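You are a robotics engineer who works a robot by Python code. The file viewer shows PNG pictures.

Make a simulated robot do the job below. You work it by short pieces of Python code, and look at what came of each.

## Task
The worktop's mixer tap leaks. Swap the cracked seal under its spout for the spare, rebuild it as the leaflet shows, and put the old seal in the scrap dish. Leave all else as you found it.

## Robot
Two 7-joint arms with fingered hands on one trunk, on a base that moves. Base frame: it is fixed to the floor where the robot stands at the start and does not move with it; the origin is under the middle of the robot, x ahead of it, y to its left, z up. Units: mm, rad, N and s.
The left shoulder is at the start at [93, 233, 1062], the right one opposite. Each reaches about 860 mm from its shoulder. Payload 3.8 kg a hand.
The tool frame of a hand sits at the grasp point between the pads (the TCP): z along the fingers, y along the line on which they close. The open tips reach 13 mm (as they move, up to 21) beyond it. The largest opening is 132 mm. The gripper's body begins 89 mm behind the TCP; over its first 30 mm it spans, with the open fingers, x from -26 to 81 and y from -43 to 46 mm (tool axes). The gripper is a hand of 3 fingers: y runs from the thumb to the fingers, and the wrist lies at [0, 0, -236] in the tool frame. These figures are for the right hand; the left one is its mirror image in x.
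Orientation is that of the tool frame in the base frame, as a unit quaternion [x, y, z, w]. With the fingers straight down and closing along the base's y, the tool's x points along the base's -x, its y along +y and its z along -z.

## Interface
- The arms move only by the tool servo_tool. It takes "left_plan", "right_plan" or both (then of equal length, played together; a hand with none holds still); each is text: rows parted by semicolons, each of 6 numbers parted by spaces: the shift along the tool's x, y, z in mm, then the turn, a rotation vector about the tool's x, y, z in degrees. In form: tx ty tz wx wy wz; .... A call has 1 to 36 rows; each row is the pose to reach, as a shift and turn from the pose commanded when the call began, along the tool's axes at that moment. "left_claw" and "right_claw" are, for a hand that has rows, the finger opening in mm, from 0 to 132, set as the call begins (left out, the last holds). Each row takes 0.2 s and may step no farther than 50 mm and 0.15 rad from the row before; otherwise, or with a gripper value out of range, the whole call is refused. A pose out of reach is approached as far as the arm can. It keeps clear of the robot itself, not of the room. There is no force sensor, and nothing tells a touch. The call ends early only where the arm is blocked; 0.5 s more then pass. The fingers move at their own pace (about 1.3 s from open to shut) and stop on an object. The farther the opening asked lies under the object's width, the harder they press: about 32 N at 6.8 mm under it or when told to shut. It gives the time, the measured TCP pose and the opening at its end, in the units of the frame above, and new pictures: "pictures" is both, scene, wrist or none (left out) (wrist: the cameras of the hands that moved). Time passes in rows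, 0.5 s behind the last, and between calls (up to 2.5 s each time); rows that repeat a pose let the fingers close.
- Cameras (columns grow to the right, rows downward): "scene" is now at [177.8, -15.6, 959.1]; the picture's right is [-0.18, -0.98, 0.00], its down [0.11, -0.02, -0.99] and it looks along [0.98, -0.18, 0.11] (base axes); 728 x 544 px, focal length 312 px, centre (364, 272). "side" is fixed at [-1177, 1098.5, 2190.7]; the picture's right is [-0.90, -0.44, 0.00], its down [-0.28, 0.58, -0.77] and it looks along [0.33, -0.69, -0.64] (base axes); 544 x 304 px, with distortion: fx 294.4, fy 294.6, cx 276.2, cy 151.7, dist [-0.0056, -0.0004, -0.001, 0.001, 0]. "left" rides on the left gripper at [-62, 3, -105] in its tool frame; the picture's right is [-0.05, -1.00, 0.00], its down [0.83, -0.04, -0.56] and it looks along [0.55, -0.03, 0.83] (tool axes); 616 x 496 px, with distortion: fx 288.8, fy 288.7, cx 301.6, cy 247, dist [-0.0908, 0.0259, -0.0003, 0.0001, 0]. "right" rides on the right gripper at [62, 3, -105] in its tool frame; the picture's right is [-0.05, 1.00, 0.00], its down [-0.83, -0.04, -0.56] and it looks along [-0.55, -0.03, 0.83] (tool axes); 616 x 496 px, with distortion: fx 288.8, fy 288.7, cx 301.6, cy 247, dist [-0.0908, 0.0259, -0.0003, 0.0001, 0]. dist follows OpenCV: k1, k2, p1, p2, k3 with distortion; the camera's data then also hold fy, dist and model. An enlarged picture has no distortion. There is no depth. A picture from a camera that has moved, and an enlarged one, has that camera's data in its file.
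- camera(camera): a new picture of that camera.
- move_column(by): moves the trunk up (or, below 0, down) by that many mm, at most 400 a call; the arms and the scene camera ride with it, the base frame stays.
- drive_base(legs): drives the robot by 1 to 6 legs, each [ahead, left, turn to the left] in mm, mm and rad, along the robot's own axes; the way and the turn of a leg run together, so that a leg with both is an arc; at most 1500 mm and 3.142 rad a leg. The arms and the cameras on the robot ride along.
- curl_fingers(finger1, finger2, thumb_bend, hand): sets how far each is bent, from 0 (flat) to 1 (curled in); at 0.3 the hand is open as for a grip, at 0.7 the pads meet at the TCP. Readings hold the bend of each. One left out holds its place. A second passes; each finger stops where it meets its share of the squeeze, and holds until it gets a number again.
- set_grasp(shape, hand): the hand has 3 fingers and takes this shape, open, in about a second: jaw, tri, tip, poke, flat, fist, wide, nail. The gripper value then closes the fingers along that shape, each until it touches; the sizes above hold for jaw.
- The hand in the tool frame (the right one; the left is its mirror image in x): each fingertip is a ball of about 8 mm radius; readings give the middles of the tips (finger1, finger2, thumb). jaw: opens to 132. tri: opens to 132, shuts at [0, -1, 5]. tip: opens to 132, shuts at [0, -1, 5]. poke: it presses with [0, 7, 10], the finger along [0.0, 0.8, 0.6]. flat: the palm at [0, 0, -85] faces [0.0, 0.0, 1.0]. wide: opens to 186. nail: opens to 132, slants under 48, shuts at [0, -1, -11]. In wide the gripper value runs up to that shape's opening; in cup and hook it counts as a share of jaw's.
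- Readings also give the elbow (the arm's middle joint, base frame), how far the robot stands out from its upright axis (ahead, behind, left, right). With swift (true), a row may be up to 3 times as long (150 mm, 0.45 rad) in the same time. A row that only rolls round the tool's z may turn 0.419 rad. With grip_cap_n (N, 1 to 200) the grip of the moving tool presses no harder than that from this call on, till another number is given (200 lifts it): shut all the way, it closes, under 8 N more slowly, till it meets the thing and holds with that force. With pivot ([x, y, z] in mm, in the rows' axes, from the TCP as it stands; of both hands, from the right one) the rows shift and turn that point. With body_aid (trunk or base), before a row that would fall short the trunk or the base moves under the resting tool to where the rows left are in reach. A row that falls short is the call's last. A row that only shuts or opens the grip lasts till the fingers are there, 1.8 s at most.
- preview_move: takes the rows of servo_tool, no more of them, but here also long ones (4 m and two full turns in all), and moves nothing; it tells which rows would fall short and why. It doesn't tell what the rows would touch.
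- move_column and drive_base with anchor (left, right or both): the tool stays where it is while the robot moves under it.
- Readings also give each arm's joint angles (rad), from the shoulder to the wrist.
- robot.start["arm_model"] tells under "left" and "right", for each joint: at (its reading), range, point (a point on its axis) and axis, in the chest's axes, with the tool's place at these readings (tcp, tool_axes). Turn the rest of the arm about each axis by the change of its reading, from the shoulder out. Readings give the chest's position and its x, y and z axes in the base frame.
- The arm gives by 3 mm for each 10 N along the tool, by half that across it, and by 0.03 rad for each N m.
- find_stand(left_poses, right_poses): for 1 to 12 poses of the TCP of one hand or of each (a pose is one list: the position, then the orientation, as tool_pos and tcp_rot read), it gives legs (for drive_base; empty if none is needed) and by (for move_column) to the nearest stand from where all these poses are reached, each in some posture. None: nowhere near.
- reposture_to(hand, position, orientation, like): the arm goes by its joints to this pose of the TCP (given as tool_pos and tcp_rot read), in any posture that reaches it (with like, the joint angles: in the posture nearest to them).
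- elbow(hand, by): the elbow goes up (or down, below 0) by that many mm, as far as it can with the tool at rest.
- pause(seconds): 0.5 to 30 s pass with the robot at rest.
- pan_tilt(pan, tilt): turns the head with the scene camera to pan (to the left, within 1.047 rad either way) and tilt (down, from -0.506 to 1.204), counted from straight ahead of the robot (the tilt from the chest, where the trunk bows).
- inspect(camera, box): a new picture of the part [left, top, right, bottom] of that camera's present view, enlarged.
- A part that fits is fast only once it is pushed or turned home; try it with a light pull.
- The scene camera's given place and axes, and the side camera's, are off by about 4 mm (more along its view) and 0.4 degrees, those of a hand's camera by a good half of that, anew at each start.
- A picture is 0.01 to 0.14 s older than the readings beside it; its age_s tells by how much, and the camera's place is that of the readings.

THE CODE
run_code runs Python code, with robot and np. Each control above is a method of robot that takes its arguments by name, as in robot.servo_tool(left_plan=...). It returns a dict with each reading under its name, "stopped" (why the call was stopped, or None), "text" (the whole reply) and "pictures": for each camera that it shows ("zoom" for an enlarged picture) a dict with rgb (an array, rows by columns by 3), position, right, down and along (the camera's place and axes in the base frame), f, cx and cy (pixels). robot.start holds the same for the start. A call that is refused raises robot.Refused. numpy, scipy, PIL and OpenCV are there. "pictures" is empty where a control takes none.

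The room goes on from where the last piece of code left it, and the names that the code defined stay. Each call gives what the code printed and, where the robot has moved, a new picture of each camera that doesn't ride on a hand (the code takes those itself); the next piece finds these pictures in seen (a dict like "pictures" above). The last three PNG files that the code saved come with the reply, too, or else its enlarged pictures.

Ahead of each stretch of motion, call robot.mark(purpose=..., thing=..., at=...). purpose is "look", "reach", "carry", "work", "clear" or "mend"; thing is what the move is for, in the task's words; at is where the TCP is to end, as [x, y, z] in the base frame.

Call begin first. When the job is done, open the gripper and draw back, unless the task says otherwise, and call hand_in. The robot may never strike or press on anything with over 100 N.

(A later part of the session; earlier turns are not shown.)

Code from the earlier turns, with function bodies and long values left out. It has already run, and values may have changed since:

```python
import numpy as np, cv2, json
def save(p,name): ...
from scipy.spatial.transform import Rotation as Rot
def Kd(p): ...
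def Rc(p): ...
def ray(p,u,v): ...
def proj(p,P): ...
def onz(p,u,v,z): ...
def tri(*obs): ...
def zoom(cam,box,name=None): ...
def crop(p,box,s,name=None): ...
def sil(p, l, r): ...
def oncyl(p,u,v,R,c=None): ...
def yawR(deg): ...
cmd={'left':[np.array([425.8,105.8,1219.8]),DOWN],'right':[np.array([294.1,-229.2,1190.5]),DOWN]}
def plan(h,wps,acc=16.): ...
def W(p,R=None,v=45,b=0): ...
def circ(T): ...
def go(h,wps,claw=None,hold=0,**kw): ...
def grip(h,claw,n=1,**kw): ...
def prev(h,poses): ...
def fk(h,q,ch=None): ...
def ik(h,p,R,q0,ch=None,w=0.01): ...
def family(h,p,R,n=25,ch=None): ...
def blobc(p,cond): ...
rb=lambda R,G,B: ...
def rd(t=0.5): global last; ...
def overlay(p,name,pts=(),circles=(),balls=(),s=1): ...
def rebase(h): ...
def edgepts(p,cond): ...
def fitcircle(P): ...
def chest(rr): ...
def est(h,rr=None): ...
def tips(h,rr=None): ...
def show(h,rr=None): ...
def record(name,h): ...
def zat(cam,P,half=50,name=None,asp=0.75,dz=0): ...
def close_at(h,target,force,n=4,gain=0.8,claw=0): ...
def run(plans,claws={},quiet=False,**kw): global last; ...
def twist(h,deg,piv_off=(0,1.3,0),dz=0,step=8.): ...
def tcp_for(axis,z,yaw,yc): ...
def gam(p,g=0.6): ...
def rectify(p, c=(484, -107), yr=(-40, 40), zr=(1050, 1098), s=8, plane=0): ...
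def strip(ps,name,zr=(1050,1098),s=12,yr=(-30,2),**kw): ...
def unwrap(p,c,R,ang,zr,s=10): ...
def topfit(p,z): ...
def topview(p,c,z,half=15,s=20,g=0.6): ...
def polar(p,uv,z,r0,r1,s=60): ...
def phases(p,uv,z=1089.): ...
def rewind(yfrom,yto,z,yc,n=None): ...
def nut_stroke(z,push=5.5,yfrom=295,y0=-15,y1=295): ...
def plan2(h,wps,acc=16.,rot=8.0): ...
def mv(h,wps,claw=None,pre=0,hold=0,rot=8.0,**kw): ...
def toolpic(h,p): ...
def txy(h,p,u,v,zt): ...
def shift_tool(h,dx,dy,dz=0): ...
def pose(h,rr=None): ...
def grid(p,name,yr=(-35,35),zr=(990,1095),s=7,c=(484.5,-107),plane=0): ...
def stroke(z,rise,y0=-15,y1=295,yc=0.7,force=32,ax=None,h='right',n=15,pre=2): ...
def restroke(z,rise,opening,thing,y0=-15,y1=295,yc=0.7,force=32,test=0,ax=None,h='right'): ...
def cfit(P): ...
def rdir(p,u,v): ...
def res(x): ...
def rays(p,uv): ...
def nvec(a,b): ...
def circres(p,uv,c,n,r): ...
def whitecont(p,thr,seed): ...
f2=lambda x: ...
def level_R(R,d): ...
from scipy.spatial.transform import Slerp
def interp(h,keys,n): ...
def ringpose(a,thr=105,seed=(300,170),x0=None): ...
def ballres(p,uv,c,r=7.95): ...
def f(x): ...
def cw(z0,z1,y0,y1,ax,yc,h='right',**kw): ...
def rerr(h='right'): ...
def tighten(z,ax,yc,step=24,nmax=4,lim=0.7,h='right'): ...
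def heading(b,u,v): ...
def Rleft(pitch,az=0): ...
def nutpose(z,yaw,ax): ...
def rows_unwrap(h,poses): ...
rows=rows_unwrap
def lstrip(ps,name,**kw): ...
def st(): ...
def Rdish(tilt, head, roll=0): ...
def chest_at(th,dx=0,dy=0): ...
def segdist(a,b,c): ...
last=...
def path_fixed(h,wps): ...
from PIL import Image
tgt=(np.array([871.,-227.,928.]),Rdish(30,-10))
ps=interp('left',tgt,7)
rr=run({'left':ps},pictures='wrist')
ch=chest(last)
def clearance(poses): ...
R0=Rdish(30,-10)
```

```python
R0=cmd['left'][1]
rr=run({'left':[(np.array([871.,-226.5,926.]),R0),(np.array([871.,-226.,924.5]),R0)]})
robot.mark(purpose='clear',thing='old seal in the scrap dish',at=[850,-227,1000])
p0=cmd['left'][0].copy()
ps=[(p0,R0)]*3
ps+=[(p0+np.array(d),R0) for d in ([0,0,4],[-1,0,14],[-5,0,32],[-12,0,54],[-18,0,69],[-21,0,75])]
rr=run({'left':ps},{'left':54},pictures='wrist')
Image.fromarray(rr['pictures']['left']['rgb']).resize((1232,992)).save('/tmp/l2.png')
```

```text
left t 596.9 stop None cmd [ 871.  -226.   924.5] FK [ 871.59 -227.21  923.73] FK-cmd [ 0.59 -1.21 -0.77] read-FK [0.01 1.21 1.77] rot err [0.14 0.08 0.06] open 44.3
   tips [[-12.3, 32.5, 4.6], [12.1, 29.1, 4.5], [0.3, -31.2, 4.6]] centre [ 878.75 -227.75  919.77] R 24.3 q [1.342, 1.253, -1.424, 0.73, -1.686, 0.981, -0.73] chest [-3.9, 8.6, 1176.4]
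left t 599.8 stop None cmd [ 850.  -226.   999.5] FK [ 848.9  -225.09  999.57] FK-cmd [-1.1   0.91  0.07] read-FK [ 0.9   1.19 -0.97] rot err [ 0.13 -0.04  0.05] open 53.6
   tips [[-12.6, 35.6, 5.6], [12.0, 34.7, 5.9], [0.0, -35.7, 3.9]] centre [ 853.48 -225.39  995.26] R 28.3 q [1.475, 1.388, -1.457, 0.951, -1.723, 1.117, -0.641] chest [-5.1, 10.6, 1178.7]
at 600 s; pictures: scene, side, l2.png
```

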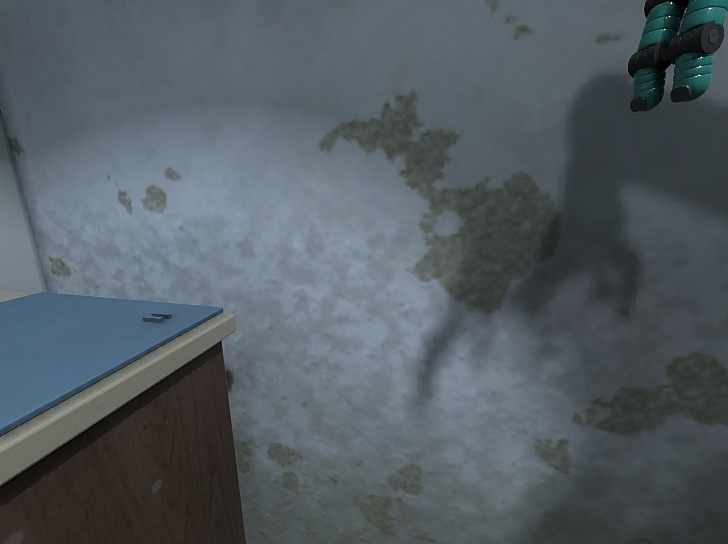

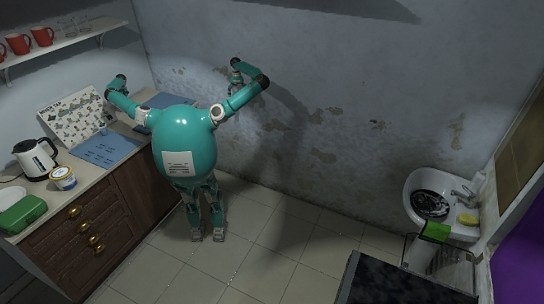

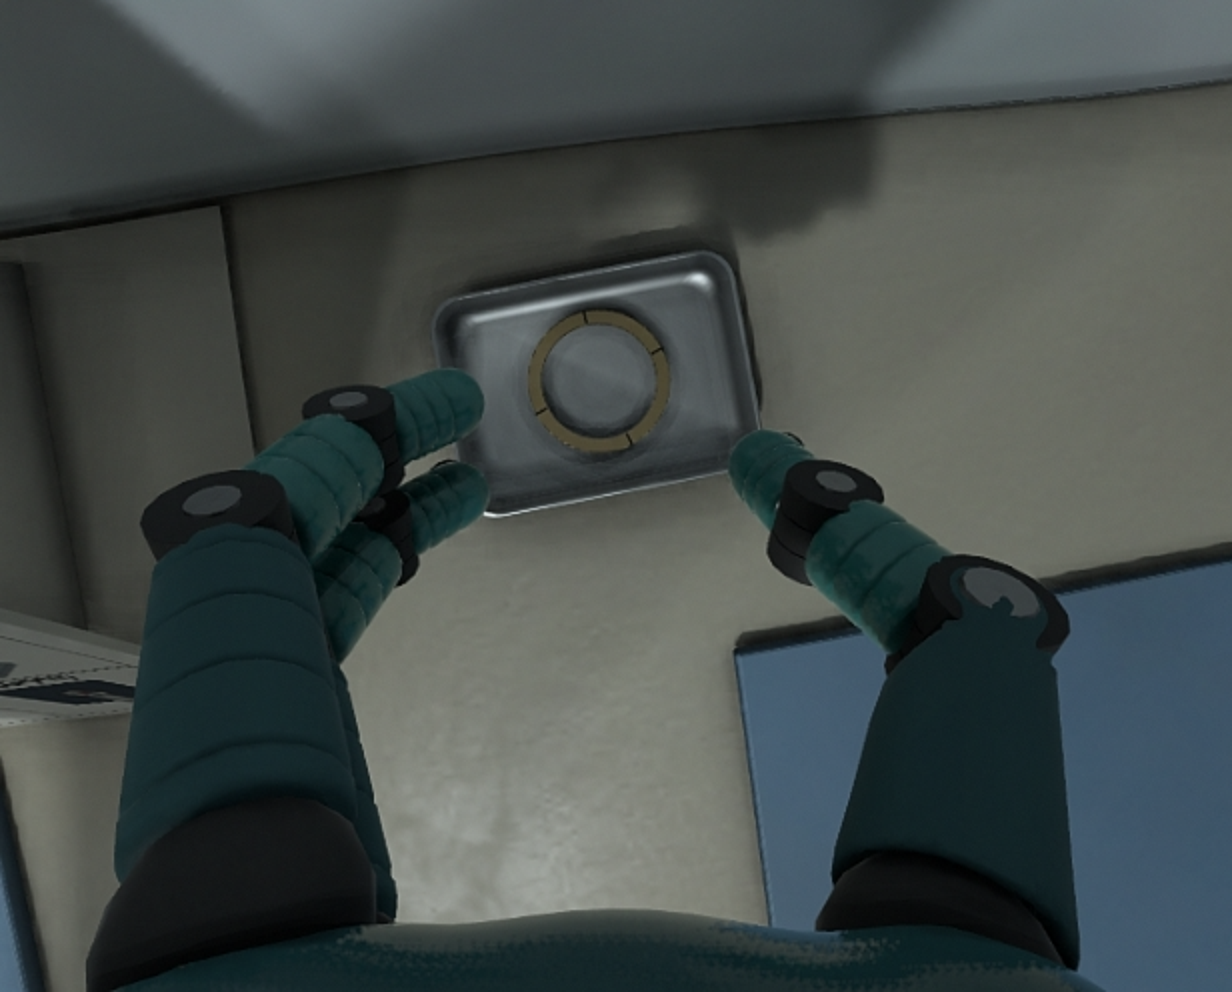

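```python
end=(np.array([600.,-335.,1160.]),Rdish(48,-42))
ps=interp('left',end,12)
pv=robot.preview_move(left_plan=rows('left',ps));print(pv['text'][:300])
if 'every row is in reach' in pv['text']:
    robot.mark(purpose='clear',thing='scrap dish and tap',at=[600,-335,1160])
    rr=run({'left':ps},{'left':110},pictures='wrist')
    print(rr['left_elbow'])
    Image.fromarray(rr['pictures']['left']['rgb']).resize((1232,992)).save('/tmp/l3.png')
```

```text
every row is in reach
left fingertips at the last pose, as now bent (base frame): [[633.0, -318.0, 1165.0], [621.0, -307.0, 1147.0], [579.0, -364.0, 1157.0]]
left t 602.5 stop None cmd [ 600. -335. 1160.] FK [ 598.62 -334.77 1160.51] FK-cmd [-1.38  0.23  0.51] read-FK [ 0.68 -0.53 -0.51] rot err [0.02 0.1  0.13] open 107.8
   tips [[-12.9, 61.4, 5.4], [11.6, 63.7, 5.1], [0.8, -63.6, 4.2]] centre [ 595.34 -332.02 1157.33] R 55.8 q [1.778, 1.573, -1.337, 1.943, -2.012, 1.307, -0.326] chest [-4.9, 10.0, 1177.3]
[535.5, 71.0, 1293.4]
at 603 s; pictures: scene, side, l3.png
```

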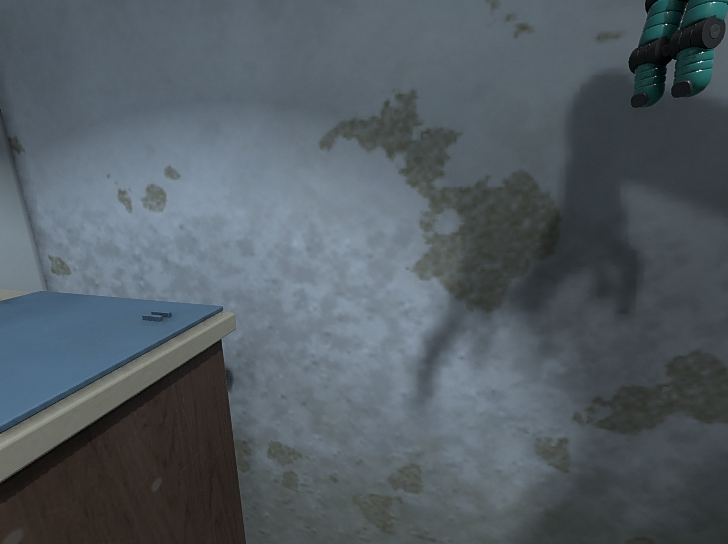

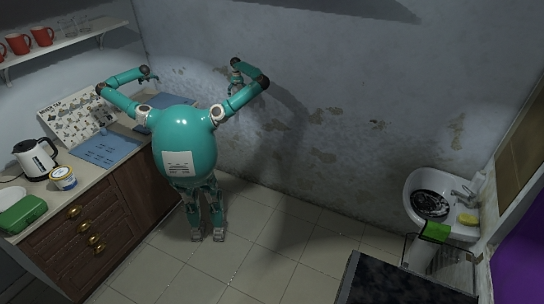

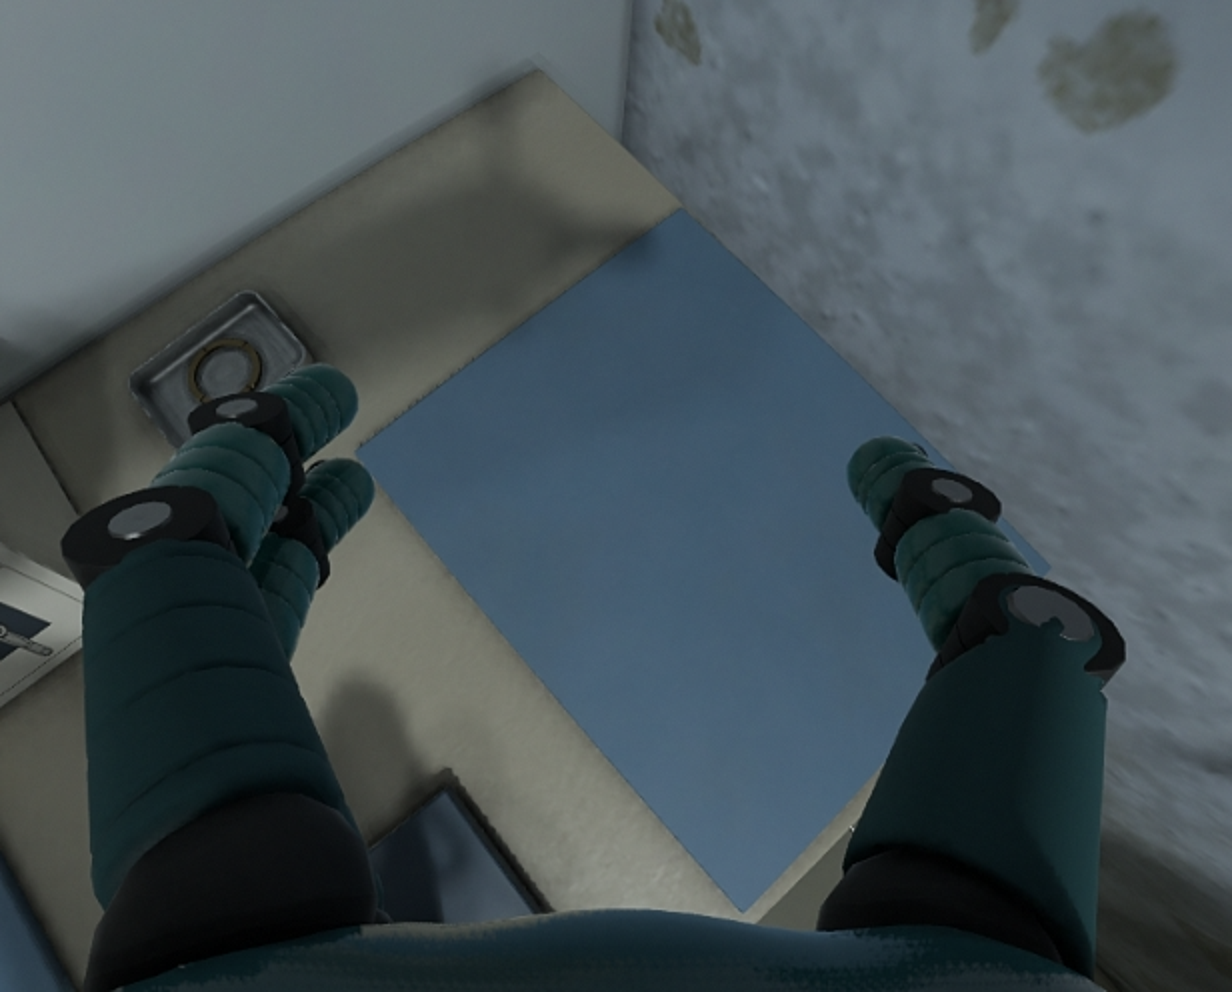

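```python
robot.mark(purpose='look',thing='mixer tap',at=[600,-335,1160])
rr=robot.pan_tilt(pan=1.04,tilt=-0.05)
pic=rr['pictures']['scene']
d=np.array([450,-110,1000.])-np.array(pic['position'])
u=pic['cx']+pic['f']*d@np.array(pic['right'])/(d@np.array(pic['along']));v=pic['cy']+pic['f']*d@np.array(pic['down'])/(d@np.array(pic['along']))
print(u,v,pic['position'])
z=robot.inspect(camera='scene',box=[int(u-140),int(v-115),int(u+140),int(v+115)])
Image.fromarray(z['pictures']['zoom']['rgb']).save('/tmp/final_tap.png')
```

```text
242.47094473054392 384.74912303403676 [ 133.8 -126.  1106. ]
at 604 s; pictures: scene, side, final_tap.png
```

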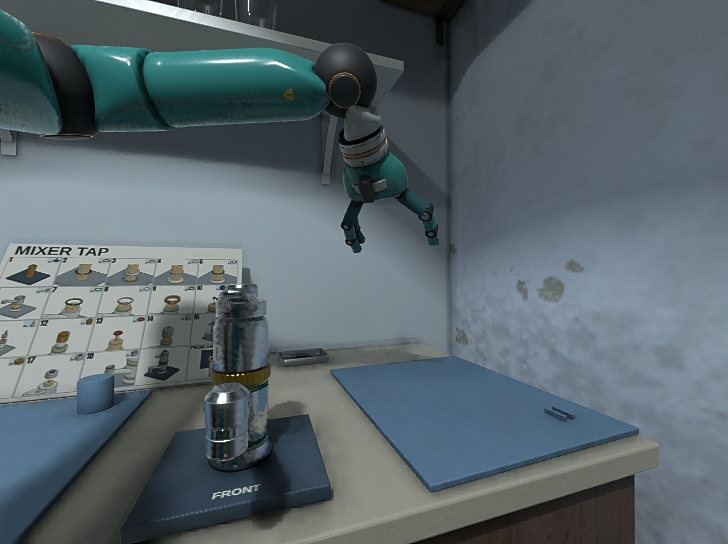

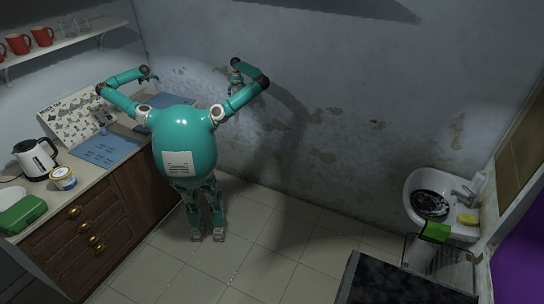

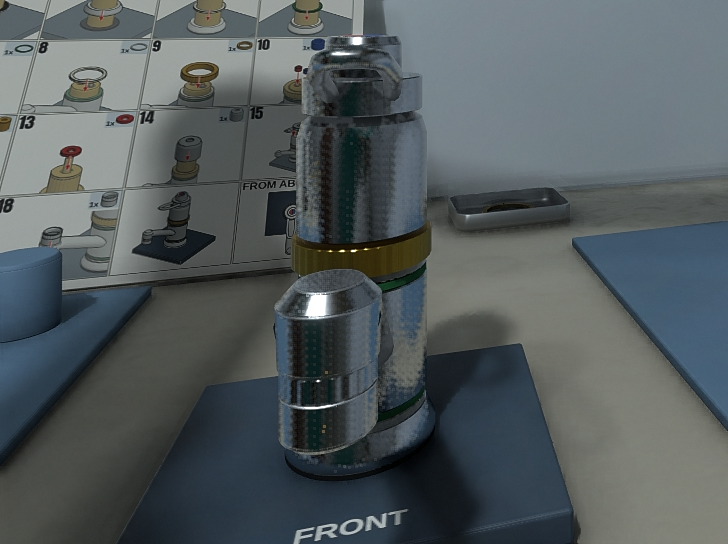

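```python
sp=robot.start['pictures']
print(list(sp))
a=Image.fromarray(sp['scene']['rgb']);a.save('/tmp/start_scene.png')
s0=Image.fromarray(sp['side']['rgb']).crop((0,60,200,260)).resize((700,700),Image.LANCZOS)
s1=Image.fromarray(robot.camera(camera='side')['pictures']['side']['rgb']).crop((0,60,200,260)).resize((700,700),Image.LANCZOS)
im=Image.new('RGB',(1400,700));im.paste(s0,(0,0));im.paste(s1,(700,0));im.save('/tmp/side_cmp.png')
z=robot.inspect(camera='side',box=[40,90,170,190])
Image.fromarray(z['pictures']['zoom']['rgb']).resize((1088,int(1088*z['pictures']['zoom']['rgb'].shape[0]/z['pictures']['zoom']['rgb'].shape[1]))).save('/tmp/side_zoom.png')
```

```text
['scene', 'right', 'left', 'side']
at 604 s; pictures: start_scene.png, side_cmp.png, side_zoom.png
```

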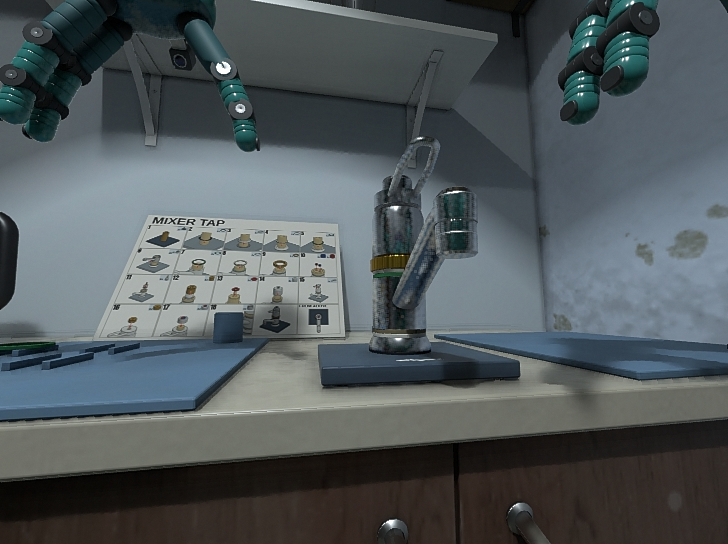

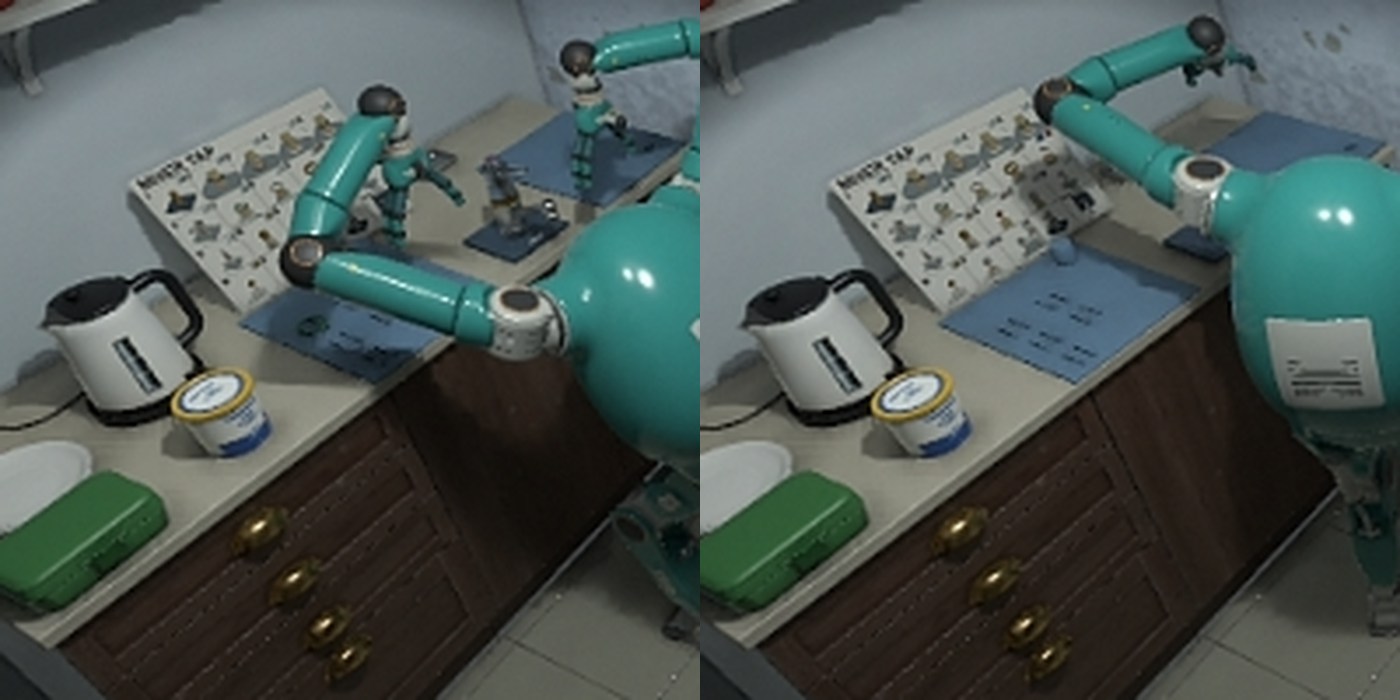

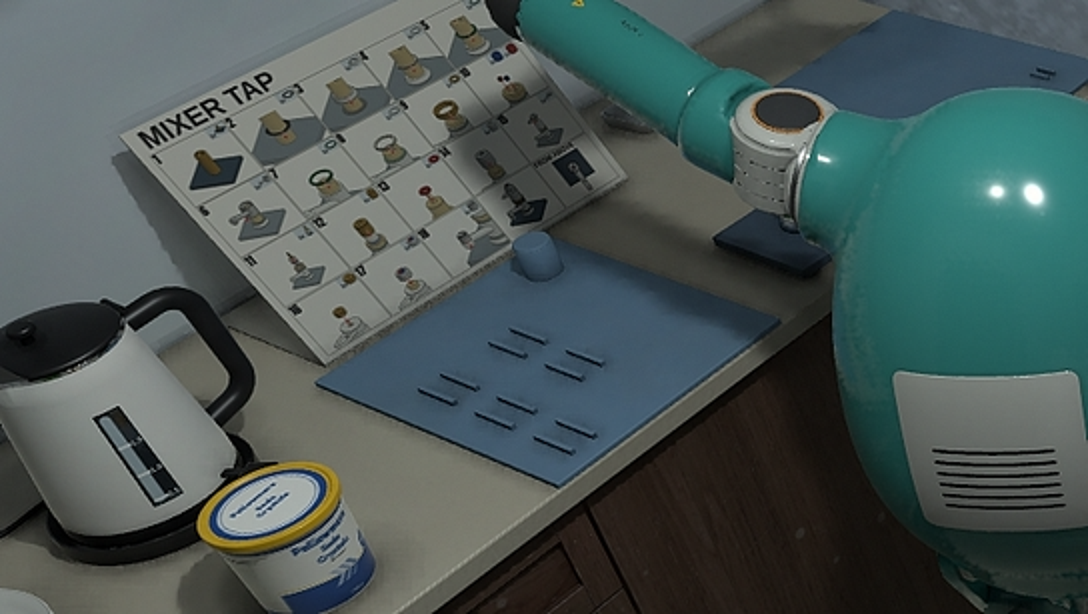

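Request:
hand_in()

```text
Handed in.
```

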